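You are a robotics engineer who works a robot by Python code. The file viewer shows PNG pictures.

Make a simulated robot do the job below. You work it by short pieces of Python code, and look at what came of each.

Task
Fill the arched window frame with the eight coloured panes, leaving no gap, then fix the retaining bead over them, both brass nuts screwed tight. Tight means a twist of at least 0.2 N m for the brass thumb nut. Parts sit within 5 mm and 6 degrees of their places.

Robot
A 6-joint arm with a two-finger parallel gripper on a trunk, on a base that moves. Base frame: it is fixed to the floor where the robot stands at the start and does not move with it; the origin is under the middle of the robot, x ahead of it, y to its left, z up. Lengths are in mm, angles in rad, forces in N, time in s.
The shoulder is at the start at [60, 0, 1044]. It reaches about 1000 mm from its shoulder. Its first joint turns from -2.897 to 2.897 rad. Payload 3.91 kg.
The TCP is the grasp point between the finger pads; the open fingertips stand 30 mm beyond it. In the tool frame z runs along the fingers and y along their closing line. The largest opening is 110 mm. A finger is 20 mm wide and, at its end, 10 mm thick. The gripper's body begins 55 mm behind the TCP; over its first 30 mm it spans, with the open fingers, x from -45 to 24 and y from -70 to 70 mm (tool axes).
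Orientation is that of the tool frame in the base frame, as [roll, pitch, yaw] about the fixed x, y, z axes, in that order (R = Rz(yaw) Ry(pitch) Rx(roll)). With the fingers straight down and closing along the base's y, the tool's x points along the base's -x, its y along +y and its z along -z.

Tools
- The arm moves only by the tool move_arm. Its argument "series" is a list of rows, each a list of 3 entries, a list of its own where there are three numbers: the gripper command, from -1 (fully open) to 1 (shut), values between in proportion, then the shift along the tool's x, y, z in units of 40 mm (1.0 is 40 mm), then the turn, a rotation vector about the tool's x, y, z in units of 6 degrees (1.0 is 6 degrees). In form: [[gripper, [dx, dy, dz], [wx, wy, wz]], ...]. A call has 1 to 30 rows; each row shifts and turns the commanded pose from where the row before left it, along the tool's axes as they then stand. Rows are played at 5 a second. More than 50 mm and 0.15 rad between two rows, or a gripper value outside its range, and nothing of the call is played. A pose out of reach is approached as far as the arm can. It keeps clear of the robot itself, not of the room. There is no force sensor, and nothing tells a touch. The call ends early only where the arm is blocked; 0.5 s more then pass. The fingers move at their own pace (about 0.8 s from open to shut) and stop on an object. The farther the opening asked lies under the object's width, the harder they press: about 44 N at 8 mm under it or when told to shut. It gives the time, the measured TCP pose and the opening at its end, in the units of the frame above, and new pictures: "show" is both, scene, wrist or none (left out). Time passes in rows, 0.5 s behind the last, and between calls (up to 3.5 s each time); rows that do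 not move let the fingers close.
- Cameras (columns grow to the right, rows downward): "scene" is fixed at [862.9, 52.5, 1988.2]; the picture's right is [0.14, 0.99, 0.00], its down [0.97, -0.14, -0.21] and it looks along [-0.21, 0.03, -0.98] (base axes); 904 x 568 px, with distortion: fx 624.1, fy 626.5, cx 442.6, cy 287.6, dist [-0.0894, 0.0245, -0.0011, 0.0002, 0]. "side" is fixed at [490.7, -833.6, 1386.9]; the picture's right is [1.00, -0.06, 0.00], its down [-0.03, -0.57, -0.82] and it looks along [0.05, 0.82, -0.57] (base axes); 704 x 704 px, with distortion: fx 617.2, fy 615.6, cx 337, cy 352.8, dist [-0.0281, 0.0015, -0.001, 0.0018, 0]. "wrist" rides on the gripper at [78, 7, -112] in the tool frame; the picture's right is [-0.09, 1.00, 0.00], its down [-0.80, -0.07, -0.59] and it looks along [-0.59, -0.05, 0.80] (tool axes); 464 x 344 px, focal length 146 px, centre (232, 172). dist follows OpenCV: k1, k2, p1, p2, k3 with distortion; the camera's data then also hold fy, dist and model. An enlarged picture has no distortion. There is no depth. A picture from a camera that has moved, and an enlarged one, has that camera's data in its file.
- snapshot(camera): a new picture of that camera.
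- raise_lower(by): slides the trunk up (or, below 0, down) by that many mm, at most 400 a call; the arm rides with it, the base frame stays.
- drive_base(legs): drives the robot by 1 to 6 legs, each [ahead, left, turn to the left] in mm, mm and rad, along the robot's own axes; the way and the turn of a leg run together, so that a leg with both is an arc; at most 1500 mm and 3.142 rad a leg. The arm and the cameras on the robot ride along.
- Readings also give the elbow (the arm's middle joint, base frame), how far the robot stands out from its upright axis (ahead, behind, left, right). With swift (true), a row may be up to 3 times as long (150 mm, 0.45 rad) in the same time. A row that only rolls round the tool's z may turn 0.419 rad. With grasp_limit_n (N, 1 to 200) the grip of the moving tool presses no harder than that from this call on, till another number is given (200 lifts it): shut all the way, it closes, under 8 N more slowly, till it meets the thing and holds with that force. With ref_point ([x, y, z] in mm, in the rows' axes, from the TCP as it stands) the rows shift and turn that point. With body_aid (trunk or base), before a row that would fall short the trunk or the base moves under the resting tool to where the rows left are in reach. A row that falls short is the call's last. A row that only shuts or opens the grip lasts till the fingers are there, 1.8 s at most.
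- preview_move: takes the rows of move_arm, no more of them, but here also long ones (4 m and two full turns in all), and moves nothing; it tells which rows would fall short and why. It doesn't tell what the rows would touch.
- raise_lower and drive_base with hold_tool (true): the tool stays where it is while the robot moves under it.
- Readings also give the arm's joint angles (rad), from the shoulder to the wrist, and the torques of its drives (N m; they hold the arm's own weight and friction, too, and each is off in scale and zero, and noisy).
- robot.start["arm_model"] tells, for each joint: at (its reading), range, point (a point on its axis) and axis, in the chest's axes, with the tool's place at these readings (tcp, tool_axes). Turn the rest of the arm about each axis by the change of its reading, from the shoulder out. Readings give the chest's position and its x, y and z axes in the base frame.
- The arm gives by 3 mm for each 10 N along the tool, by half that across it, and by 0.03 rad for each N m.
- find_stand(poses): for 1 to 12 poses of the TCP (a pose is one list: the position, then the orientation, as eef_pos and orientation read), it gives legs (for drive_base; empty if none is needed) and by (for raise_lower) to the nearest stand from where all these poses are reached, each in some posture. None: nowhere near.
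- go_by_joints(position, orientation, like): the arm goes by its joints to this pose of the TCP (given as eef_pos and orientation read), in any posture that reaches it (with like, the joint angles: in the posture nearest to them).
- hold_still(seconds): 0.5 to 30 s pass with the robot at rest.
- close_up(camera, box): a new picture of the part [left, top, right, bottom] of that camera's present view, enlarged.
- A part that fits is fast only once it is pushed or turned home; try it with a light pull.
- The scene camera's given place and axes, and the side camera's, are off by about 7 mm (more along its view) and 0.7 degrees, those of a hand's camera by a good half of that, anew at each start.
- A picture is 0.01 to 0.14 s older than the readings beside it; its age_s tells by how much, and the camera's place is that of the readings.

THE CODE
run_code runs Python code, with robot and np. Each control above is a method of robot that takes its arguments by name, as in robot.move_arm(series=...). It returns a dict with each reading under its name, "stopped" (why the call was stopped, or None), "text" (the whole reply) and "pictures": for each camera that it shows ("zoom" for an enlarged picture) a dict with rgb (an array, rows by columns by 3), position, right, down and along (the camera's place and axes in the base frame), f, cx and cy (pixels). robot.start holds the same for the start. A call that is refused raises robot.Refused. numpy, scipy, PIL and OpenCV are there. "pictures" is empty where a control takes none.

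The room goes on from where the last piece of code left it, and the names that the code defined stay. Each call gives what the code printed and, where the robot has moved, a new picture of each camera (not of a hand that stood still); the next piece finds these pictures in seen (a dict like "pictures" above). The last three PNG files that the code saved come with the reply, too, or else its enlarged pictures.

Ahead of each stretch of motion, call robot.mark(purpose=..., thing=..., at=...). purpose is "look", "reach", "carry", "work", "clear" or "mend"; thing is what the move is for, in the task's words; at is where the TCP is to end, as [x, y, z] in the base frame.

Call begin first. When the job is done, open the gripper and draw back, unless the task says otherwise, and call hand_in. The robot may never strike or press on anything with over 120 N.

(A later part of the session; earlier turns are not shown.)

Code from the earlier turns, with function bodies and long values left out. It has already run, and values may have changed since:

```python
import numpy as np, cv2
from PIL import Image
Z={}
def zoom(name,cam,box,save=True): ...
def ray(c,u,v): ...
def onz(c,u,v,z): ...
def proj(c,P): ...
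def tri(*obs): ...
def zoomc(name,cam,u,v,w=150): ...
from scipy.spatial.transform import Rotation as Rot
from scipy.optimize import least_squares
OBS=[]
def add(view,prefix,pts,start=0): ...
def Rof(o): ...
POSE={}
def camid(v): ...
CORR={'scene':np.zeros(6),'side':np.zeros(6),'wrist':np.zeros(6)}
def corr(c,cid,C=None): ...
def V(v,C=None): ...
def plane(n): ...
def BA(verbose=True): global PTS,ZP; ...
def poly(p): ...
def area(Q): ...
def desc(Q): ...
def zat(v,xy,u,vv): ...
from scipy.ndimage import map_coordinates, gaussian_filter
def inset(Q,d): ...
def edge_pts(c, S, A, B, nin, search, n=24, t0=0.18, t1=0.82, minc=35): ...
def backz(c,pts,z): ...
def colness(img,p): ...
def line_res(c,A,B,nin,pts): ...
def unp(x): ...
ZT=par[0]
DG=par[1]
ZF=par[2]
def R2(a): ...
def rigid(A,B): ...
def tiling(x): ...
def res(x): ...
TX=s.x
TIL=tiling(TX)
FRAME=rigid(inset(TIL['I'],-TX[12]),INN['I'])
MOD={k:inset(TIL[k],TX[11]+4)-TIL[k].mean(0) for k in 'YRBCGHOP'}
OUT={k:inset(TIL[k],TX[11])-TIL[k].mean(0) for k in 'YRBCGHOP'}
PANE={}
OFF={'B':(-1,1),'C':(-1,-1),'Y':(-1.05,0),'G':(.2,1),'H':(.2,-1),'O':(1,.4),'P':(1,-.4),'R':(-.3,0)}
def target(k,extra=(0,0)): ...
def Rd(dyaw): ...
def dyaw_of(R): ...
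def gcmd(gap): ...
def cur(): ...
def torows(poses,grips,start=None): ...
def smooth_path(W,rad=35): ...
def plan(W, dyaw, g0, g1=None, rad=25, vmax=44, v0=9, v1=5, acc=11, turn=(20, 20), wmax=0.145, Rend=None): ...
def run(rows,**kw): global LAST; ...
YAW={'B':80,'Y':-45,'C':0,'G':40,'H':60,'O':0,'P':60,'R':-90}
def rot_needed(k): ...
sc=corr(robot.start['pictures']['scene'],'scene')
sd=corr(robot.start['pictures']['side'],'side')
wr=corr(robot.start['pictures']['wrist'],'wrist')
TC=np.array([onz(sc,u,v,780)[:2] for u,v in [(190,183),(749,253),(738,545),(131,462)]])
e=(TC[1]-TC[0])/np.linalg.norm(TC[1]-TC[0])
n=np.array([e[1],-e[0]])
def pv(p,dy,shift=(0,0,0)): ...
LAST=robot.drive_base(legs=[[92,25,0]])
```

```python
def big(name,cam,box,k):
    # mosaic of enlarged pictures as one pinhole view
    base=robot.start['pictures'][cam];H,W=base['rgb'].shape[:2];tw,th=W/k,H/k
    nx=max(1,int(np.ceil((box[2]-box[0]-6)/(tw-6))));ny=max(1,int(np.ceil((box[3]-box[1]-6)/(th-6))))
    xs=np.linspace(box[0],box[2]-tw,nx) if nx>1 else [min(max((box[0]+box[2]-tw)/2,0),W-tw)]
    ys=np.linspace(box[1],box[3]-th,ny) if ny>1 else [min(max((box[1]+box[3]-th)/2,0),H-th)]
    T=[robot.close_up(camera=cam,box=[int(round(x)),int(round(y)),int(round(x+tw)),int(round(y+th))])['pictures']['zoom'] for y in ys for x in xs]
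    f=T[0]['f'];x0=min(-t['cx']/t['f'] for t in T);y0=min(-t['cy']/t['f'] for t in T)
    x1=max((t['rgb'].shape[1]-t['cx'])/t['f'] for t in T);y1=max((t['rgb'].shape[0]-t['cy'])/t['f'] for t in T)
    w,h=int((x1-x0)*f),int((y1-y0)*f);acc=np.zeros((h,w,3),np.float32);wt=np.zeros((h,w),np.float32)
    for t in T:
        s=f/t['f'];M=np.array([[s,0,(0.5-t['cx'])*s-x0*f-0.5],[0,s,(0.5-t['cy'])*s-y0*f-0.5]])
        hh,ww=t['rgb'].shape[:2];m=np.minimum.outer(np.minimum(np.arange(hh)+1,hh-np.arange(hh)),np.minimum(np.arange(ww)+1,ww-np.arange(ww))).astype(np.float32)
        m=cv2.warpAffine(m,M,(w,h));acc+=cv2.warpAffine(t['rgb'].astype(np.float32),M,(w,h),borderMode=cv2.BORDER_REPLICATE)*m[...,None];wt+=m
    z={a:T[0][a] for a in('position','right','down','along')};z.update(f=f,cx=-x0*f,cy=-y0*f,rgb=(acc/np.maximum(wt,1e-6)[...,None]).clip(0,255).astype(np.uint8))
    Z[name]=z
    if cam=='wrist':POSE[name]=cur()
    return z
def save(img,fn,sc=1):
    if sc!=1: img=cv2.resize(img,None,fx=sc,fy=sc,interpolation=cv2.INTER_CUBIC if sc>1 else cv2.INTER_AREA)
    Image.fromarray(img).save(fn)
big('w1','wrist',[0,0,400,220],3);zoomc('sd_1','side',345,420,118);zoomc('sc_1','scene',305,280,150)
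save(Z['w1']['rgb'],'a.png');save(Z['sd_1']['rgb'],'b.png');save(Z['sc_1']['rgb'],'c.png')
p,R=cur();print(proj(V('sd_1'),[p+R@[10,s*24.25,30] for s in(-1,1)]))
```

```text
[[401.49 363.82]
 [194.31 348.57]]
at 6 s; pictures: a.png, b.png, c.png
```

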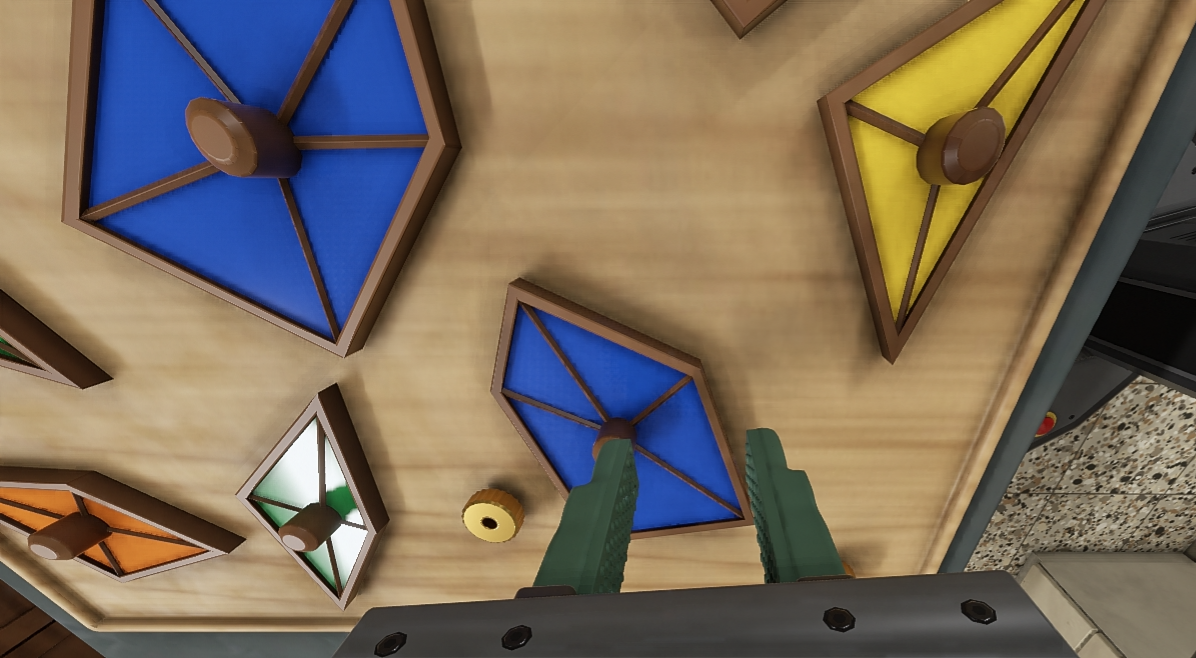

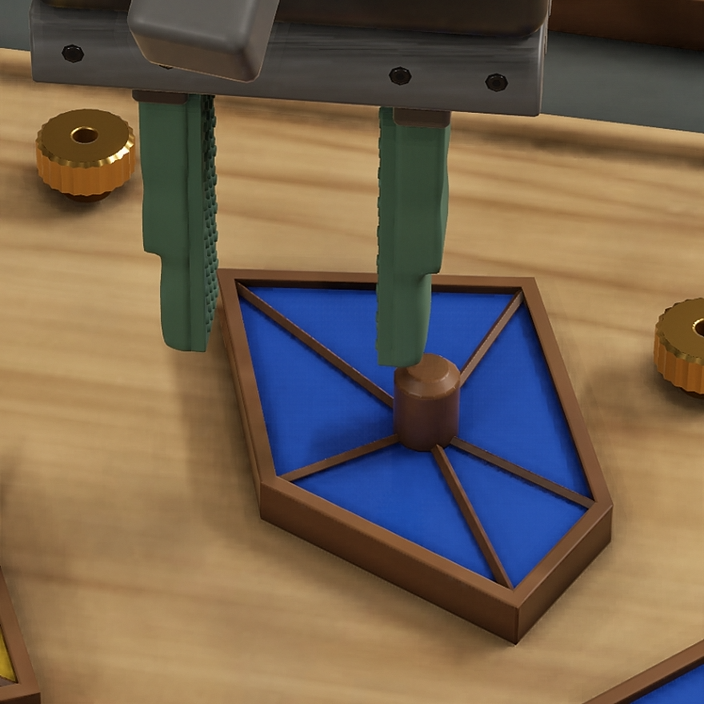

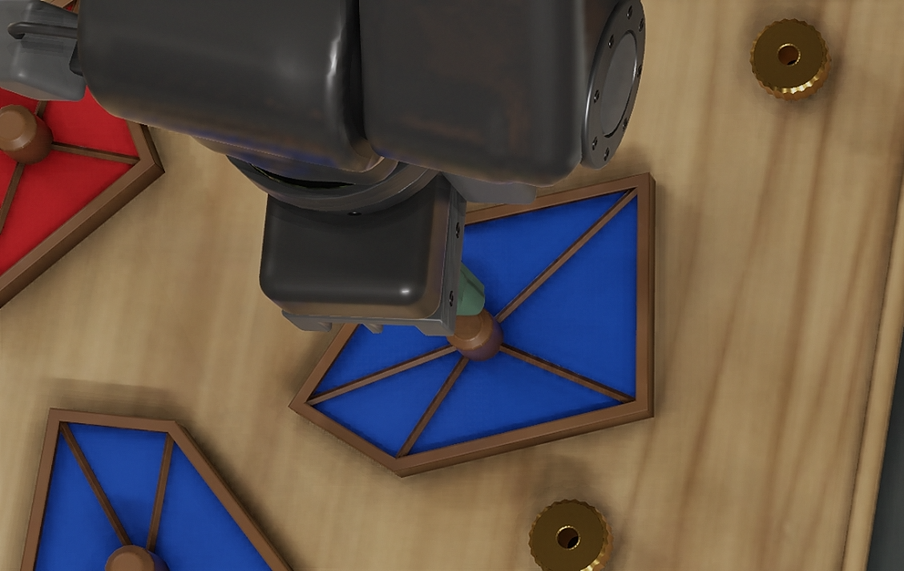

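```python
OBJ={k:np.r_[PANE[k][:2],ZT,PANE[k][2],0,0] for k in PANE}   # x,y,z(top),yaw,tilt x,tilt y
MOD['I']=inset(TIL['I'],-TX[12]); OBJ['I']=np.r_[FRAME[1],ZF,FRAME[0],0,0]
DEP={k:DG for k in PANE};DEP['I']=12.1
def oR(o): return Rot.from_rotvec([o[4],o[5],0]).as_matrix()@Rot.from_rotvec([0,0,o[3]]).as_matrix()
def edge3(k,o,i,vis):
    I=MOD[k];a,b=I[i],I[(i+1)%len(I)];e=b-a;n=np.sign(area(I))*np.array([-e[1],e[0]])/np.linalg.norm(e);R=oR(o);z=-DEP[k]*vis
    return o[:3]+R@np.r_[a,z],o[:3]+R@np.r_[b,z],R@np.r_[n,0]
WD={}  # per wrist view: world-frame pose delta about the TCP
WD0=np.zeros(6)
def VW(v,d=None):
    c=V(v)
    if camid(v)!='wrist': return c
    d=WD.get(v,WD0) if d is None else d
    Rm=Rot.from_rotvec(d[3:]).as_matrix();p=POSE[v][0];c=dict(c)
    c['position']=p+Rm@(c['position']-p)+d[:3]
    for a in('right','down','along'):c[a]=Rm@c[a]
    return c
_S={}
def Sof(v,k):
    key=(v,k,id(Z[v]['rgb']))
    if key not in _S:
        if len(_S)>40:_S.clear()
        _S[key]=colness(Z[v]['rgb'],k)
    return _S[key]
def detect(v,k,o,search,n=16):
    c=VW(v);out=[]
    for i in range(len(MOD[k])):
        A,B,nn=edge3(k,o,i,0);vis=(c['position']-A)@nn>0;A,B,nn=edge3(k,o,i,vis)
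        pts=edge_pts(c,Sof(v,k),A,B,nn,search,n=n,minc=28,t0=0.15,t1=0.85)
        if len(pts)>=3: out.append((v,k,i,vis,pts))
    return out
def solve(views,free,fixed,searches=(4,1.5,0.8),wsig=(3,3,3,.008,.008,.008),verbose=True):
    # free: {key: prior sigmas(6)}; fixed: keys
    wv=[v for v in views if camid(v)=='wrist'];fk=list(free);pri={k:OBJ[k].copy() for k in fk}
    for v in wv: WD.setdefault(v,WD0.copy())
    for se in searches:
        E=[e for v in views for k in fk+list(fixed) if not(k in fixed and camid(v)!='wrist') for e in detect(v,k,OBJ[k],se)]
        def res(x,det=False):
            O=dict(OBJ);O.update({k:x[6*i:6*i+6] for i,k in enumerate(fk)});n0=6*len(fk)
            cs={v:VW(v,x[n0:n0+6] if v in wv else None) for v in views};r=[]
            for v,k,i,vis,pts in E:
                r.append((line_res(cs[v],*edge3(k,O[k],i,vis),pts)-0.25)/0.8)
            if det: return r
            for k in fk: r.append((O[k]-pri[k])/free[k])
            if wv: r.append((x[n0:n0+6]-WD0)/wsig)
            return np.concatenate(r)
        x0=np.concatenate([OBJ[k] for k in fk]+([WD[wv[0]]] if wv else []))
        s=least_squares(res,x0,loss='cauchy',f_scale=max(se,1.),x_scale=np.tile([1,1,1,.01,.01,.01],len(x0)//6))
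        for i,k in enumerate(fk):OBJ[k]=s.x[6*i:6*i+6].copy()
        for v in wv: WD[v]=s.x[6*len(fk):].copy()
    if verbose:
        r=res(s.x,True);st={}
        for e,q in zip(E,r): st.setdefault((e[0],e[1]),[]).append(q*0.8)
        print('  '+'; '.join(f"{a}/{b}:{len(q)}e,{np.median(abs(np.concatenate(q))):.2f}" for (a,b),q in st.items()))
        sd=np.sqrt(np.diag(np.linalg.inv(s.jac.T@s.jac)))
        for i,k in enumerate(fk): print('  ',k,OBJ[k][:3],np.degrees(OBJ[k][3:]),'sd',sd[6*i:6*i+3])
        if wv: print('   wrist delta',WD[wv[0]][:3],np.degrees(WD[wv[0]][3:]))
    return E
def overlay(v,keys,extra=()):
    img=Z[v]['rgb'].copy();c=VW(v)
    def pl(P,col):
        if ((P-c['position'])@c['along']).min()>10: cv2.polylines(img,[np.round((proj(c,P)-.5)*16).astype(np.int32)],True,col,1,cv2.LINE_AA,4)
    for k in keys:
        o=OBJ[k];Q=OUT.get(k,MOD[k]);pl(o[:3]+np.c_[Q,np.zeros(len(Q))]@oR(o).T,(255,255,255))
    for P in extra: pl(np.array(P),(255,0,255))
    return img
FLAT=np.array([20,20,.05,.3,1e-4,1e-4])
kb=onz(V('sd_1'),428,368,813.3);print(kb)
OBJ['B'][:2]=kb[:2]
solve(['sd_1','sc_1'],{'B':FLAT},[])
solve(['w1'],{},list('BCYPG'),searches=(5,3,1.5,.8))
save(overlay('w1','BCYPGRH'),'a.png')
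```

```text
[ 563.04 -180.67  813.3 ]
  sd_1/B:5e,0.19; sc_1/B:5e,0.26
   B [ 562.8  -181.16  796.71] [141.09   0.    -0.  ] sd [0.03 0.05 0.04]
  w1/B:5e,0.15; w1/C:4e,0.15; w1/Y:3e,0.31; w1/P:4e,0.27; w1/G:4e,0.29
   wrist delta [-0.64  1.   -3.94] [ 0.43  0.22 -0.07]
at 6 s; pictures: a.png
```

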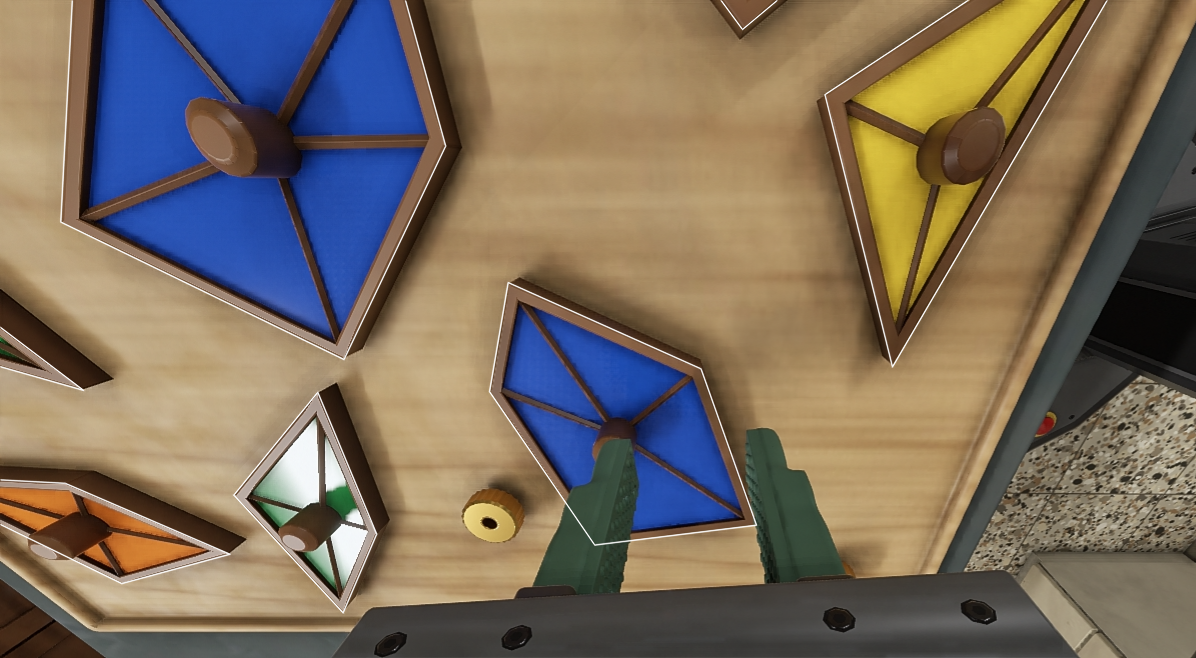

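```python
zoom('w1f','wrist',[190,118,268,176]);POSE['w1f']=cur();WD['w1f']=WD['w1']
save(Z['w1f']['rgb'],'a.png',2)
p,R=cur()
a,ra=tri((VW('w1'),761,429.5),(V('sd_1'),186,350));b,rb=tri((VW('w1'),617,439.5),(V('sd_1'),399.5,366))
print(a,ra,b,rb,R.T@(a-p),R.T@(b-p),np.linalg.norm(a-b))
c=VW('w1');print('cam in tool',R.T@(c['position']-p),R.T@np.array([c['right'],c['down'],c['along']]).T)
print(R.T@(Z['w1']['position']-p),R.T@np.array([Z['w1'][k] for k in('right','down','along')]).T)
```

```text
[ 505.69 -183.57  824.33] [np.float64(0.12335533423655012), np.float64(0.12335533423653972)] [ 554.85 -192.56  824.4 ] [np.float64(0.28648787623453403), np.float64(0.28648787623490324)] [ 9.35 26.44 31.19] [  9.74 -23.53  31.16] 49.97702373228731
cam in tool [  77.04    9.28 -106.29] [[-0.09 -0.8  -0.59]
 [ 1.   -0.07 -0.05]
 [-0.   -0.6   0.8 ]]
[  78.23    6.94 -110.68] [[-0.09 -0.8  -0.59]
 [ 1.   -0.07 -0.05]
 [ 0.   -0.59  0.81]]
at 6 s; pictures: a.png
```

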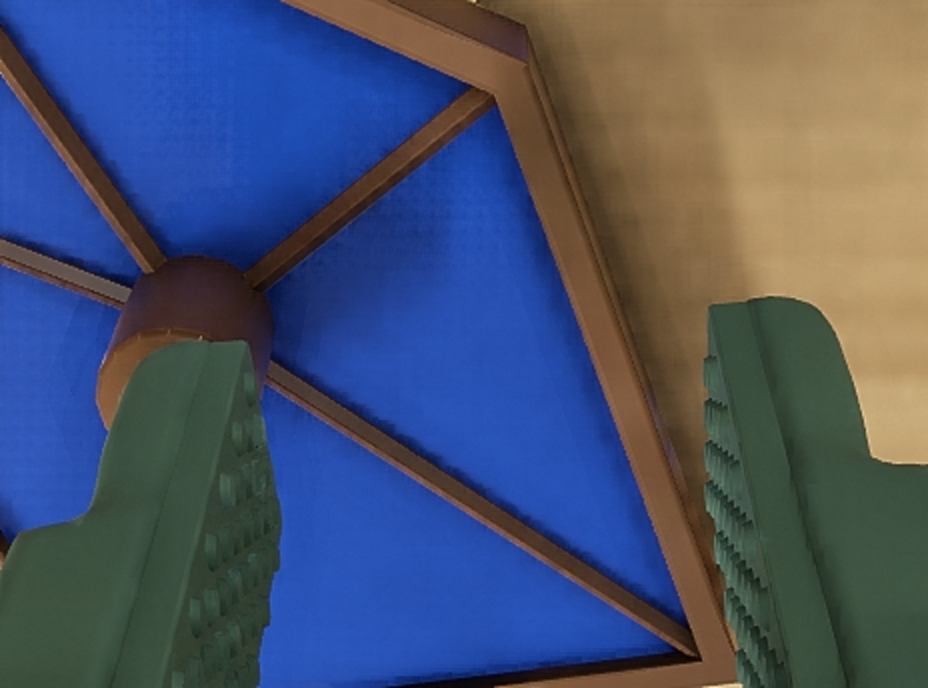

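```python
def set_handeye(v,tcp_true,R_true):
    c=VW(v);n=Z[v];p,R=POSE[v]
    An=np.array([n['right'],n['down'],n['along']]).T;U,_,Vt=np.linalg.svd(An);An=U@Vt
    At=R@R_true.T@np.array([c['right'],c['down'],c['along']]).T; pt=p+R@R_true.T@(c['position']-tcp_true)
    CORR['wrist']=np.r_[An.T@(pt-n['position']),Rot.from_matrix(An.T@At).as_rotvec()]
p,R=cur();dt=R@np.array([-0.2,1.45,1.2])
set_handeye('w1',p+dt,R);WD0[:]=np.r_[dt,0,0,0];WD['w1']=WD0.copy();print(CORR['wrist'],WD0)
ZG=829.5
g=np.r_[OBJ['B'][:2],ZG]-WD0[:3]
robot.mark(purpose='reach',thing='blue pane',at=g.tolist())
rows=plan([[g[0],g[1],855],g],80,gcmd(38),rad=10,v0=7,v1=5,vmax=14)
rows+=[[gcmd(38),[0,0,0],[0,0,0]],[1,[0,0,0],[0,0,0]]]
run(rows,grasp_limit_n=30)
big('w2','wrist',[60,20,370,220],3);zoomc('sd_2','side',357,425,118)
solve(['w2','sd_2'],{'B':FLAT},list('CYG'))
save(overlay('w2','BCYG'),'a.png');save(overlay('sd_2','B'),'b.png')
```

```text
[ 0.97 -1.16  3.1  -0.    0.   -0.  ] [-1.39  0.45 -1.2   0.    0.    0.  ]
t 8.6 tcp [563.1, -181.6, 830.7] [-3.139, -0.007, -1.743] dyaw 80.13 gap 15.4 rows 7
  w2/B:5e,0.07; w2/C:2e,0.11; w2/Y:2e,0.19; w2/G:4e,0.11; sd_2/B:5e,0.15
   B [ 562.33 -181.03  796.53] [141.09   0.    -0.  ] sd [0.04 0.11 0.11]
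   wrist delta [-1.2   1.09 -1.18] [-0.02 -0.03  0.04]
at 9 s; pictures: scene, wrist, side, a.png, b.png
```

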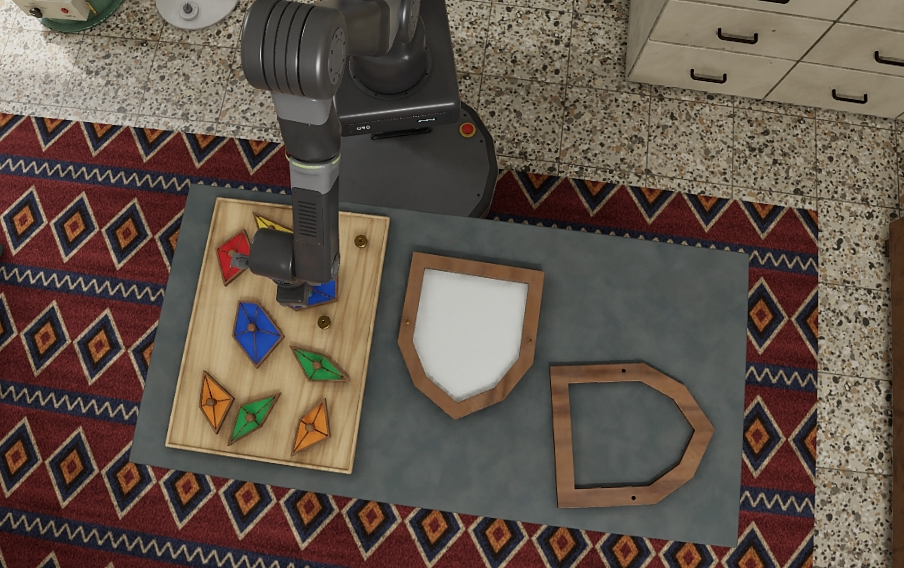

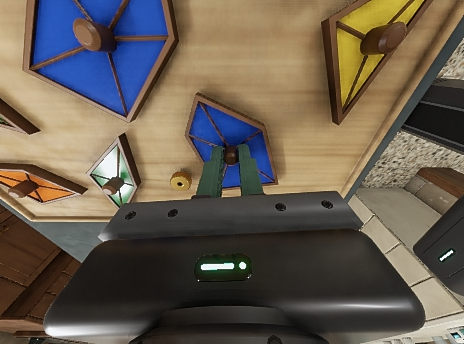

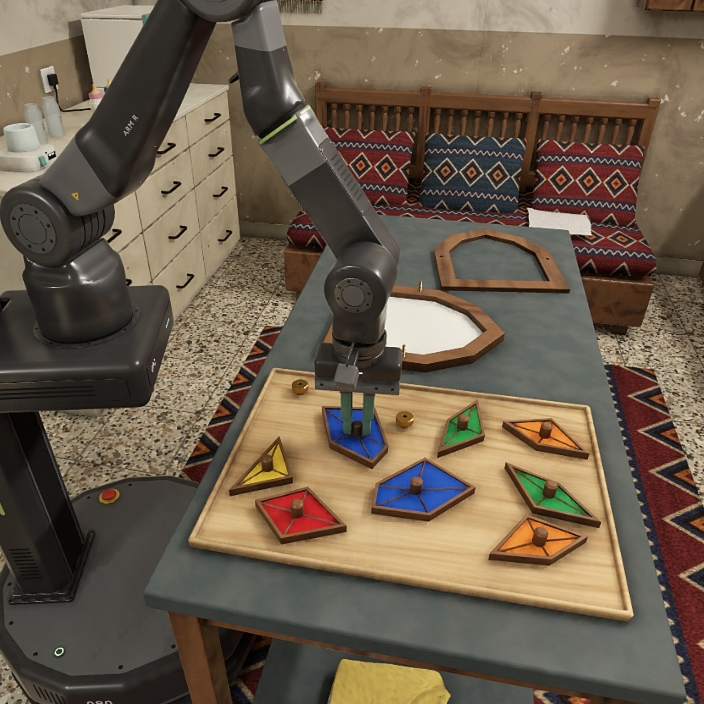

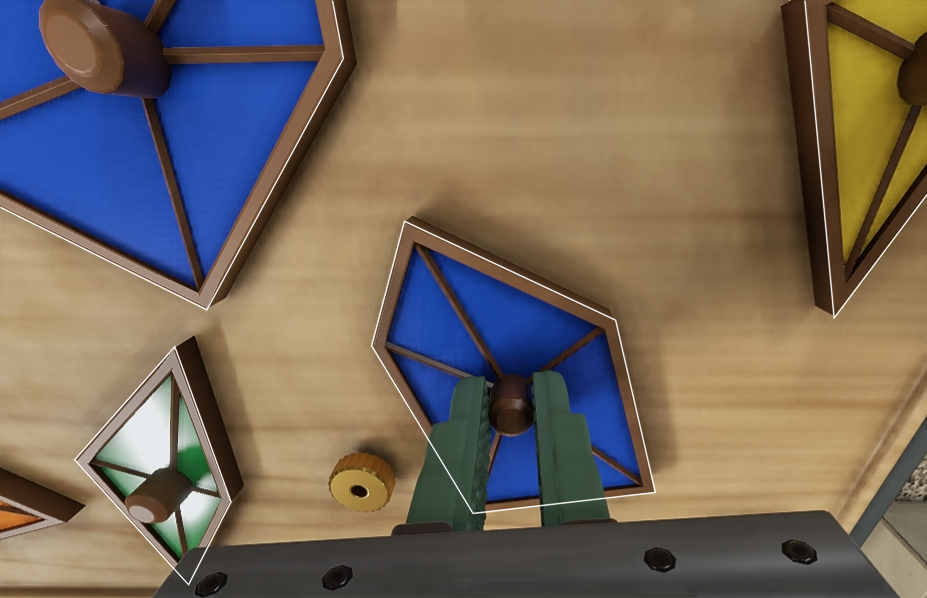

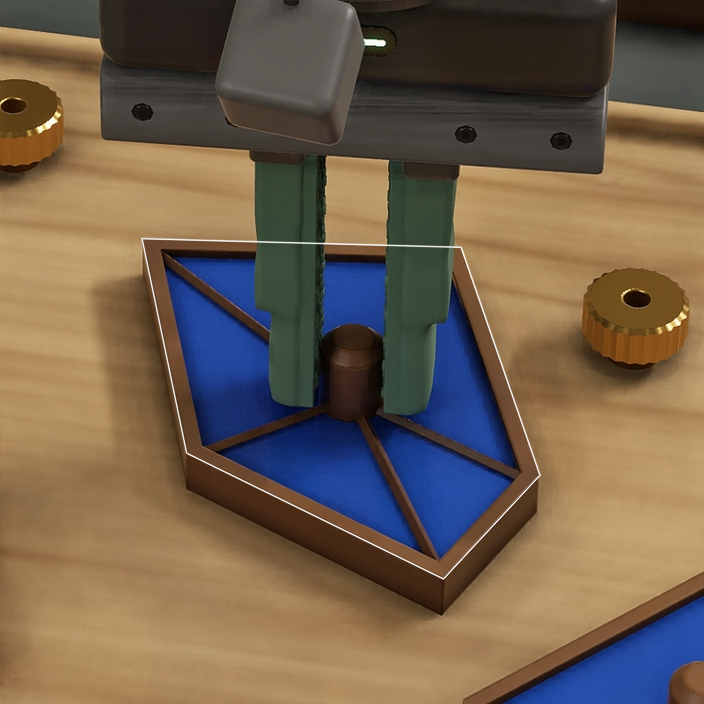

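```python
def toolW(v):
    p,R=POSE[v];d=WD[v];return p+d[:3],Rot.from_rotvec(d[3:]).as_matrix()@R
HELD={}
def hold(k,v):
    p,R=toolW(v);HELD[k]=(R.T@(OBJ[k][:3]-p),R.T@oR(OBJ[k]));print('in hand',HELD[k][0])
def predict(k,d=None):
    d=WD0 if d is None else d
    p,R=cur();p=p+d[:3];R=Rot.from_rotvec(d[3:]).as_matrix()@R;t,Q=HELD[k];M=R@Q
    a=np.arctan2(M[1,0],M[0,0]);tl=Rot.from_matrix(M@Rot.from_rotvec([0,0,-a]).as_matrix()).as_rotvec()
    OBJ[k]=np.r_[p+R@t,a,tl[:2]]
def tool_for(k,xyz,a,near):
    t,Q=HELD[k];R=Rot.from_rotvec([0,0,a]).as_matrix()@Q.T;dy=dyaw_of(R);dy=near+(dy-near+180)%360-180
    R=Rd(dy);return np.array(xyz)-R@t-WD0[:3],dy
ENT={'B':(3.5,-3.5),'Y':(3,-3),'C':(6,2.5),'G':(0,-5),'H':(0,5),'O':(-3,-3),'P':(-5,-0.3),'R':(0,0)}
NAME={'B':'blue pane','C':'second blue pane','Y':'yellow pane','G':'green pane','H':'second green pane','O':'orange pane','P':'second orange pane','R':'red pane'}
def win(k,o=None):
    o=OBJ[k] if o is None else o;a,t=FRAME
    return np.r_[R2(-a)@(o[:2]-t)-TIL[k].mean(0),(np.degrees(o[3]-a)+180)%360-180]
NV=[10]
def views_at(P,wbox=(20,0,444,215)):
    NV[0]+=1;n=NV[0];big(f'w{n}','wrist',list(wbox),3)
    u,v=proj(sd,P)[0];zoomc(f'sd_{n}','side',u,v,150);u,v=proj(sc,P)[0];zoomc(f'sc_{n}','scene',u,v,170)
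    return [f'w{n}',f'sd_{n}',f'sc_{n}']
PLACED=[]
def carry(k):
    tg=target(k,ENT[k]);p,R=cur();y0=dyaw_of(R)
    r=(np.degrees(tg[2]-OBJ[k][3])+180)%360-180
    if k=='R' and r<0:r+=360
    q,dy=tool_for(k,[tg[0],tg[1],ZF+11+4],tg[2],y0+r)
    robot.mark(purpose='carry',thing=NAME[k],at=(q-[0,0,16]).tolist())
    rows=plan([[p[0],p[1],890],[q[0],q[1],890],q],dy,1,rad=[30,22],turn=(30,22),v0=7,v1=4)
    run(rows)
def check(k,held=True,show=True):
    if held: predict(k)
    vs=views_at(OBJ[k][:3])
    solve(vs,{k:np.array([3,3,1.,.03,.01,.01])},['I']+[j for j in PLACED if j!=k],searches=(3,1.5,.8))
    print('  window offset',win(k),'want',OFF[k])
    if show: save(overlay(vs[0],['I',k]+PLACED),'a.png');save(overlay(vs[1],['I',k]+PLACED),'b.png')
    return vs
WD0[:3]=[-1.2,0.9,-1.2]
hold('B','w2');carry('B');vs=check('B');hold('B',vs[0])
```

```text
in hand [ 0.2  -0.41 32.99]
t 13.6 tcp [654.9, 185.8, 845.6] [3.14, -0.009, 1.785] dyaw -77.73 gap 15.4 rows 23
  w11/B:5e,0.31; w11/I:4e,0.61; sd_11/B:5e,0.11; sc_11/B:3e,0.46
   B [653.9  183.83 811.47] [-16.77   0.27  -0.14] sd [0.06 0.11 0.09]
   wrist delta [ 0.3  -0.24 -0.89] [ 1.17  0.13 -0.22]
  window offset [ 6.67 -5.17 -0.03] want (-1, 1)
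in hand [-2.4  -1.76 33.18]
at 14 s; pictures: scene, wrist, side, a.png, b.png
```

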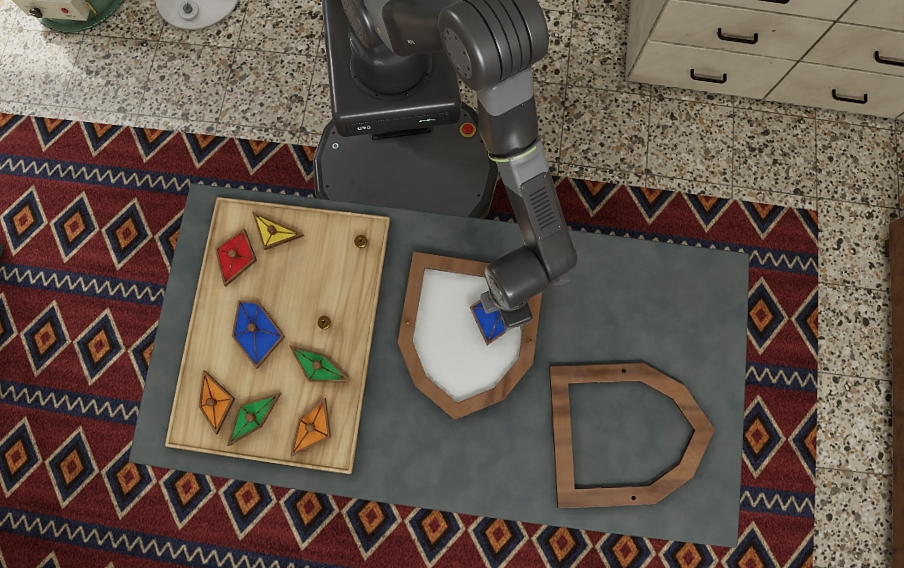

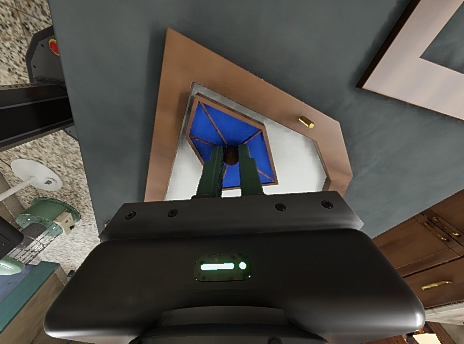

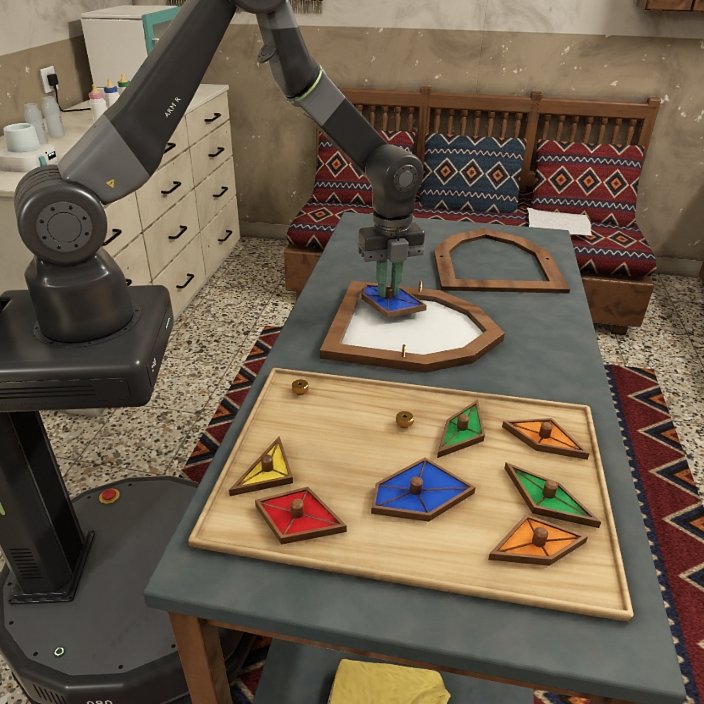

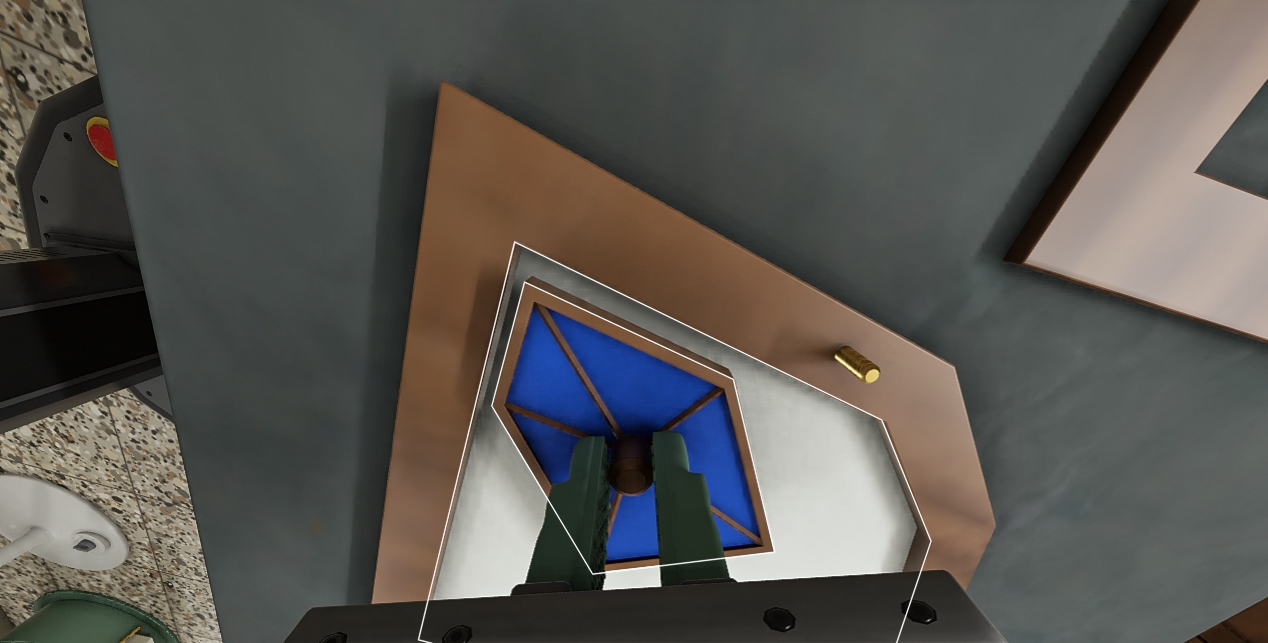

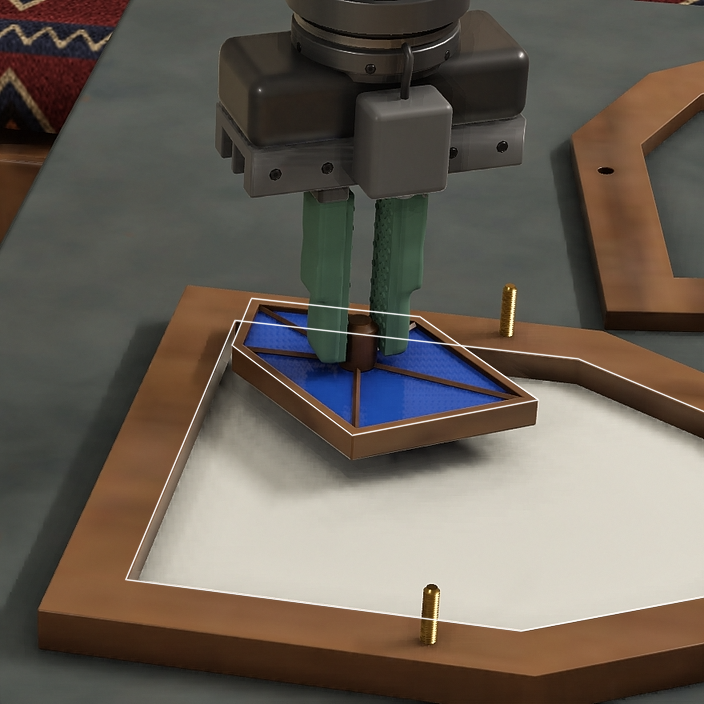

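```python
def colness(img,p):
    f=img.astype(float);R,G,B=f[...,0],f[...,1],f[...,2]
    if p=='I': return B-0.43*R if False else 160-330*(R-B)/(R+B+12)
    if p in 'FD': return 420*(R-G)/(R+G+12)+14
    if p=='E': return 80-420*(R-G)/(R+G+12)
    return {'R':R-1.5*G,'G':G-0.7*R,'H':G-0.7*R,'B':B-0.45*R,'C':B-0.45*R,'Y':G-1.5*B,'O':R-2.2*B,'P':R-2.2*B}[p]
_S.clear()
def edge_pts(c,S,A,B,nin,search,n=24,t0=0.18,t1=0.82,minc=35,rel=True):
    out=[];H,W=S.shape
    for t in np.linspace(t0,t1,n):
        P=A+(B-A)*t
        if (P-c['position'])@c['along']<20: continue
        p,pa,pn=proj(c,[P,P+(B-A)*0.01,P+nin])
        d=pa-p;d/=np.linalg.norm(d);m=np.array([-d[1],d[0]])
        sc_=(pn-p)@m
        if sc_<0:m=-m;sc_=-sc_
        L=max(search*sc_,2.5)+3
        s=np.arange(-L,L+.01,0.25);q=p+s[:,None]*m
        if q.min()<3 or q[:,0].max()>W-4 or q[:,1].max()>H-4: continue
        pr=np.mean([map_coordinates(S,[q[:,1]+k*d[1]-.5,q[:,0]+k*d[0]-.5],order=1) for k in(-1,0,1)],0)
        g=pr[16:]-pr[:-16];i=np.argmax(g)
        if g[i]<minc or i==0 or i==len(g)-1: continue
        lo,hi=pr[i],pr[i+16]
        if rel and lo>0.55*hi: continue
        seg=pr[i:i+17]; out.append(p+(s[i]+0.25*(np.sum((hi-seg)/(hi-lo))-0.5))*m)
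    return np.array(out)
def detect(v,k,o,search,n=16):
    c=VW(v);out=[]
    for i in range(len(MOD[k])):
        A,B,nn=edge3(k,o,i,0);vis=((c['position']-A)@nn>0)!=(k in 'FD');A,B,nn=edge3(k,o,i,vis)
        if k in 'FDE' and vis and camid(v)!='scene': continue
        pts=edge_pts(c,Sof(v,k),A,B,nn,search,n=n*(2 if k in 'FDEI' else 1),minc=28,t0=0.15 if k not in 'FDEI' else .06,t1=0.85 if k not in 'FDEI' else .94,rel=k not in 'FDEI')
        if len(pts)>=3: out.append((v,k,i,vis,pts))
    return out
MOD['F']=inset(TIL['I'],-28.2);DEP['F']=16.7;OBJ['F']=OBJ['I'].copy()
MOD['D']=MOD['F'].copy();DEP['D']=8.3;MOD['E']=inset(TIL['I'],4.3);DEP['E']=8.3
Dw=np.array([tri(*[(V(v),a,b) for m,v,a,b in OBS if m==f'D{i}'])[0] for i in [6,0,1,2,3,4,5]])
a,t=rigid(MOD['D'],Dw[:,:2]);OBJ['D']=np.r_[t,Dw[:,2].mean(),a,0,0];OBJ['E']=OBJ['D'].copy();print(OBJ['D'])
def report(v,k,se=2.0):
    c=VW(v);line=f'{v}/{k}: '
    for _,_,i,vis,pts in detect(v,k,OBJ[k],se):
        A,B,nn=edge3(k,OBJ[k],i,vis);Pw=backz(c,pts,A[2]);d=(Pw-A[:2])@nn[:2];tt=(Pw-A[:2])@(B-A)[:2]/np.sum((B-A)**2)
        m=abs(d-np.median(d))<0.6;f=np.polyfit(tt[m],d[m],1) if m.sum()>3 else [0,np.nan]
        line+=f" e{i}{'w' if vis else 't'}[{f[1]:.2f},{f[0]+f[1]:.2f}]n{m.sum()}"
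    print(line)
for v in ['sc_g','sc_h','sd_frame']: report(v,'I');report(v,'F')
for v in ['sc_bead','sd_bead']: report(v,'D');report(v,'E')
report('w11','I');report('w11','F',4);report('w11','D',8)
```

```text
[906.48 274.7  787.58   1.46   0.     0.  ]
sc_g/I:  e0w[0.62,0.55]n32 e1w[-0.40,-0.83]n30 e5w[0.31,-0.23]n7 e6w[-0.57,-0.53]n32
sc_g/F:  e0t[0.19,0.13]n32 e1t[0.13,0.17]n29 e5t[-0.27,-0.79]n5 e6t[-0.50,-0.38]n32
sc_h/I:  e1w[-0.63,-0.78]n16 e2w[-0.21,0.44]n32 e3t[0.21,0.62]n32 e4t[0.33,-0.03]n32 e5w[0.16,-0.15]n32 e6w[-0.55,-0.82]n8
sc_h/F:  e1t[0.21,0.16]n14 e2t[-0.34,0.24]n32 e3w[-0.50,-0.03]n32 e4w[-0.14,-0.54]n32 e5t[-0.36,-0.72]n32 e6t[-0.58,0.33]n6
sd_frame/I:  e0w[0.39,0.27]n18 e1w[-0.49,-0.41]n32 e2w[-0.40,0.08]n32 e3w[0.07,0.36]n29 e4t[0.20,-0.34]n28 e5t[-0.16,-0.41]n32 e6t[-0.14,0.02]n31
sd_frame/F:  e0t[-0.02,-0.00]n32 e1t[-0.03,0.38]n31 e2t[-0.07,0.78]n32 e3t[0.35,0.78]n32
sc_bead/D:  e0w[-0.48,-1.00]n32 e1t[-0.19,-0.63]n32 e2t[-0.22,-0.15]n32 e3t[0.03,0.38]n32 e4t[0.67,-0.15]n32 e5t[0.08,-0.47]n32 e6t[-0.38,-0.58]n32
sc_bead/E:  e0t[0.01,-0.55]n32 e1w[1.03,0.80]n31 e2w[0.50,0.57]n32 e3w[1.04,1.20]n26 e4w[1.32,0.90]n32 e5w[0.18,-0.54]n32 e6w[0.23,-0.12]n32
sd_bead/D:  e2t[-0.78,-0.64]n32 e3t[-1.21,-0.69]n32 e4t[0.02,-0.86]n32 e5t[0.11,-0.42]n32 e6t[0.40,-0.15]n32
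sd_bead/E:  e0t[1.33,1.17]n32 e1t[0.62,0.24]n30
w11/I:  e0w[-1.61,-1.71]n30 e1t[-0.10,0.58]n32 e2w[nan,nan]n0 e3w[-0.35,1.40]n13
w11/F:  e0t[-0.08,-0.16]n27 e1t[-0.88,-0.24]n32 e2t[-1.55,0.08]n25 e3t[-0.47,2.50]n14
w11/D:
at 14 s; pictures: none, as the robot has not moved
```

```python
zoom('w11a','wrist',[160,70,250,137]);POSE['w11a']=cur();WD['w11a']=WD['w11']
zoomc('sc_11b','scene',470,375,150)
save(Z['w11a']['rgb'],'a.png',2.4);save(overlay('sc_11',['I','B','F']),'b.png');save(overlay('sc_h',['I','F']),'c.png')
```

```text
at 14 s; pictures: a.png, b.png, c.png
```

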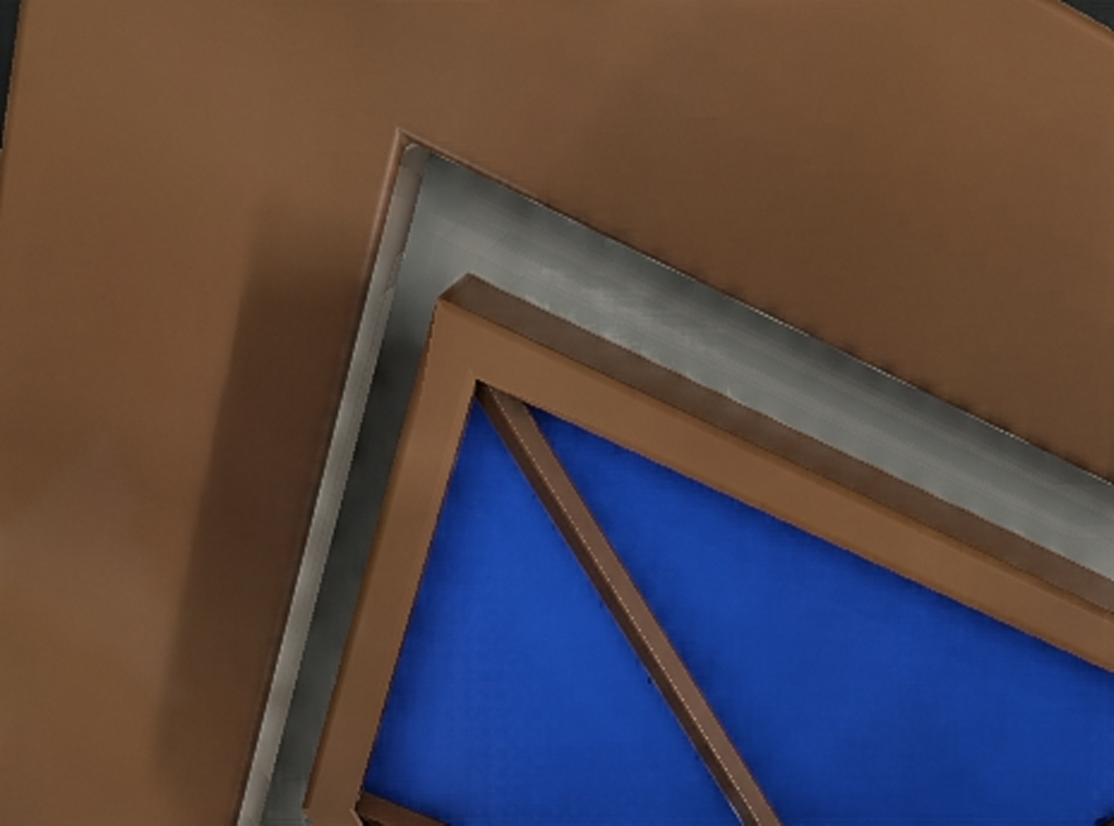

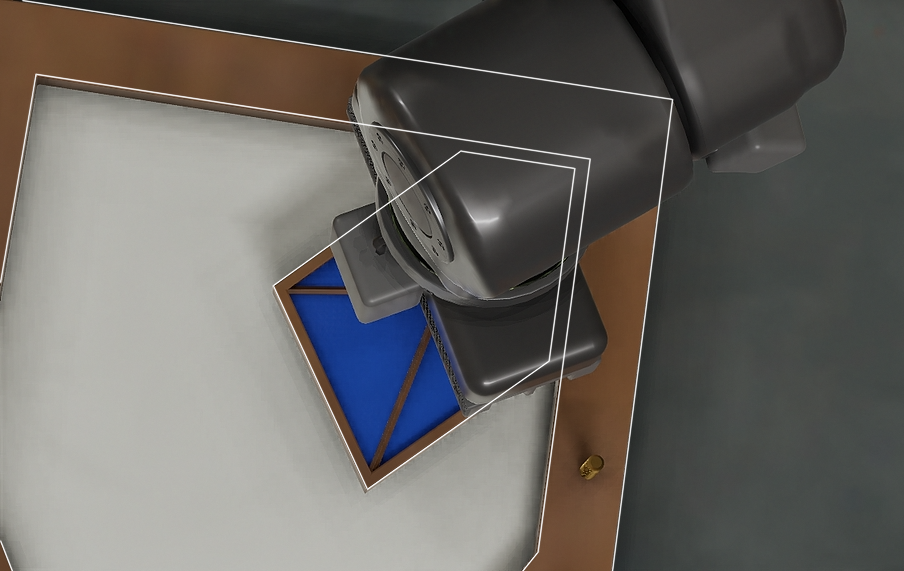

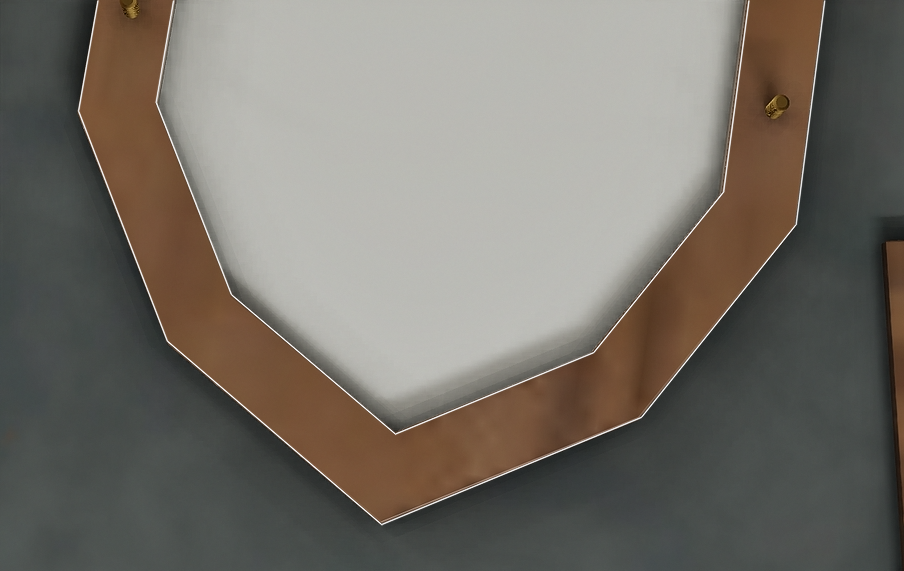

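```python
def detect(v,k,o,search,n=16):
    c=VW(v);out=[];fr=k in 'FDEI'
    for i in range(len(MOD[k])):
        A,B,nn=edge3(k,o,i,0);w=(c['position']-A)@nn*(-1 if k in 'FD' else 1);vis=w>0;steep=w/(c['position'][2]-A[2])
        if fr and vis and (k!='I' or steep<0.55): continue
        A,B,nn=edge3(k,o,i,vis)
        pts=edge_pts(c,Sof(v,k),A,B,nn,search,n=n*(2 if fr else 1),minc=28,t0=.06 if fr else .15,t1=.94 if fr else .85,rel=not fr)
        if len(pts)>=3: out.append((v,k,i,vis,pts))
    return out
fv=['sc_g','sc_h','sd_frame','sd_stud','sd_11','w11']
WD['w11']=np.array([-1,-1.5,-1.2,0,0,0.])
for se in (4,2,1):
    E=[e for v in fv for k in 'IF' for e in detect(v,k,OBJ[k],se)]+[e for v in ['w11','sd_11','sc_11'] for e in detect(v,'B',OBJ['B'],se)]
    def res(x,det=False):
        o=np.r_[x[:4],0,0];MOD['I']=inset(TIL['I'],-x[4]);MOD['F']=inset(TIL['I'],-x[5]);DEP['I']=x[6]
        cs={v:VW(v,x[7:13] if v=='w11' else None) for v in fv+['sc_11']}
        r=[(line_res(cs[v],*edge3(k,o if k!='B' else x[13:19],i,vis),pts)-.25)/.8 for v,k,i,vis,pts in E]
        if det:return r
        return np.concatenate(r+[x[10:13]/.005,x[17:19]/.01])
    s=least_squares(res,np.r_[OBJ['I'][:4],1,28,12,WD['w11'],OBJ['B']],loss='cauchy',f_scale=se,x_scale='jac')
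    r=res(s.x,True);OBJ['I'][:4]=s.x[:4];OBJ['F']=OBJ['I'].copy();WD['w11']=s.x[7:13].copy();OBJ['B']=s.x[13:19].copy()
print(s.x[:3],np.degrees(s.x[3]),s.x[4:7],WD['w11'][:3],np.degrees(WD['w11'][3:]),OBJ['B'][:3],np.degrees(OBJ['B'][3:]))
print([(e[0],e[1],e[2],'w' if e[3] else 't',round(float(np.median(q)*.8),1)) for e,q in zip(E,r)])
hold('B','w11')
```

```text
[581.73 146.45 796.55] -16.798694014382015 [ 0.81 28.47 11.38] [ 0.15 -0.06 -1.49] [ 0.23  0.16 -0.05] [653.85 183.67 811.53] [-16.75   0.16  -0.08]
[('sc_g', 'F', 0, 't', 0.2), ('sc_g', 'F', 1, 't', 0.1), ('sc_g', 'F', 5, 't', -0.5), ('sc_g', 'F', 6, 't', 0.0), ('sc_h', 'I', 3, 't', 0.0), ('sc_h', 'I', 4, 't', 0.4), ('sc_h', 'F', 1, 't', 0.0), ('sc_h', 'F', 2, 't', -0.3), ('sc_h', 'F', 5, 't', 0.1), ('sc_h', 'F', 6, 't', 0.1), ('sd_frame', 'I', 1, 'w', -0.3), ('sd_frame', 'I', 2, 'w', -0.1), ('sd_frame', 'I', 3, 'w', 0.3), ('sd_frame', 'I', 4, 't', -0.1), ('sd_frame', 'I', 5, 't', -0.3), ('sd_frame', 'I', 6, 't', -0.1), ('sd_frame', 'F', 0, 't', -0.3), ('sd_frame', 'F', 1, 't', -0.4), ('sd_frame', 'F', 2, 't', -0.1), ('sd_frame', 'F', 3, 't', 0.6), ('sd_stud', 'I', 1, 'w', -0.1), ('sd_stud', 'I', 2, 'w', 0.2), ('sd_stud', 'I', 3, 'w', 0.5), ('sd_stud', 'I', 4, 't', -0.3), ('sd_stud', 'I', 5, 't', -0.2), ('sd_stud', 'I', 6, 't', 0.2), ('sd_stud', 'F', 1, 't', -0.3), ('sd_stud', 'F', 2, 't', 0.0), ('sd_11', 'I', 1, 'w', -0.3), ('sd_11', 'I', 2, 'w', 0.0), ('sd_11', 'I', 5, 't', -0.2), ('sd_11', 'I', 6, 't', 0.1), ('sd_11', 'F', 0, 't', 0.0), ('sd_11', 'F', 1, 't', -0.3), ('sd_11', 'F', 2, 't', -0.1), ('w11', 'I', 1, 't', 0.1), ('w11', 'I', 3, 'w', -0.0), ('w11', 'F', 0, 't', 0.2), ('w11', 'F', 1, 't', 0.1), ('w11', 'F', 2, 't', -0.5), ('w11', 'F', 3, 't', 0.4), ('w11', 'B', 0, 'w', -0.4), ('w11', 'B', 1, 'w',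 0.1), ('w11', 'B', 2, 'w', -0.3), ('w11', 'B', 3, 't', -0.2), ('w11', 'B', 4, 'w', 0.0), ('sd_11', 'B', 0, 't', -0.2), ('sd_11', 'B', 1, 't', 0.0), ('sd_11', 'B', 2, 'w', -0.0), ('sd_11', 'B', 3, 'w', -0.2), ('sd_11', 'B', 4, 'w', -0.2), ('sc_11', 'B', 0, 't', -0.2), ('sc_11', 'B', 1, 'w', 0.2), ('sc_11', 'B', 4, 't', -0.2)]
in hand [-2.21 -1.6  32.55]
at 14 s; pictures: none, as the robot has not moved
```

```python
for v in ['w0_tray','w1','w2','w11','w11a']:
    p,R=POSE[v];print(v,R.T@(Z[v]['position']-p),(R.T@np.array([Z[v][k] for k in('right','down','along')]).T*1000).ravel().round(1))
r=robot.snapshot(camera='wrist');print(r['text'],r.keys());print({k:v for k,v in r['pictures']['wrist'].items() if k!='rgb'});print({k:v for k,v in seen['wrist'].items() if k!='rgb'});print(LAST['text'])
```

```text
w0_tray [  77.89    7.83 -110.77] [ -86.4 -800.9 -592.5  996.3  -69.1  -51.9    0.6 -594.7  803.9]
w1 [  78.23    6.94 -110.68] [ -88.5 -802.  -590.7  996.1  -70.   -54.     1.9 -593.2  805.1]
w2 [  79.83    6.57 -112.16] [ -90.9 -801.4 -591.1  995.8  -72.7  -54.6    0.7 -593.6  804.7]
w11 [  78.06    4.97 -112.69] [ -88.8 -800.1 -593.4  996.1  -72.   -51.8   -1.3 -595.6  803.2]
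w11a [  78.06    4.97 -112.69] [ -88.8 -800.1 -593.4  996.1  -72.   -51.8   -1.3 -595.6  803.2]
taken dict_keys(['stopped', 'text', 'taken', 'pictures'])
{'position': array([643.2, 262.1, 959. ]), 'right': array([0.99, 0.12, 0.  ]), 'down': array([ 0.1 , -0.8 ,  0.59]), 'along': array([ 0.08, -0.58, -0.81]), 'f': 146.1, 'cx': 232.0, 'cy': 172.0, 'age_s': 0.018}
{'position': array([643.2, 262.1, 959. ]), 'right': array([0.99, 0.12, 0.  ]), 'down': array([ 0.1 , -0.8 ,  0.59]), 'along': array([ 0.08, -0.58, -0.81]), 'f': 146.1, 'cx': 232.0, 'cy': 172.0, 'age_s': 0.018}
t: 13.6
eef_pos: [654.9, 185.8, 845.6]
orientation: [3.14, -0.009, 1.785]
finger_gap: 15.4
joint angles: [-0.403, 0.935, 0.0, 1.442, 0.03, 0.766, 1.738]
joint torques: [1.14, -26.65, -1.26, -6.83, -0.89, -0.06, -0.33]
elbow: [444.7, 146.7, 1342.7]
joints allow a turn about the tool's z of: [1.222, -4.712]
trunk travel left (down, up): [-459.0, 81.0]
robot x, y, heading: [87.9, 26.4, 0.002]
stands out: [623.0, 282.0, 283.0, 280.0]
chest position: [82.3, 35.0, 1048.5]
chest axes: [[1.0, 0.0, 0.008], [0.0, 0.9999, -0.0105], [-0.008, 0.0105, 0.9999]]
at 14 s; pictures: none, as the robot has not moved
```

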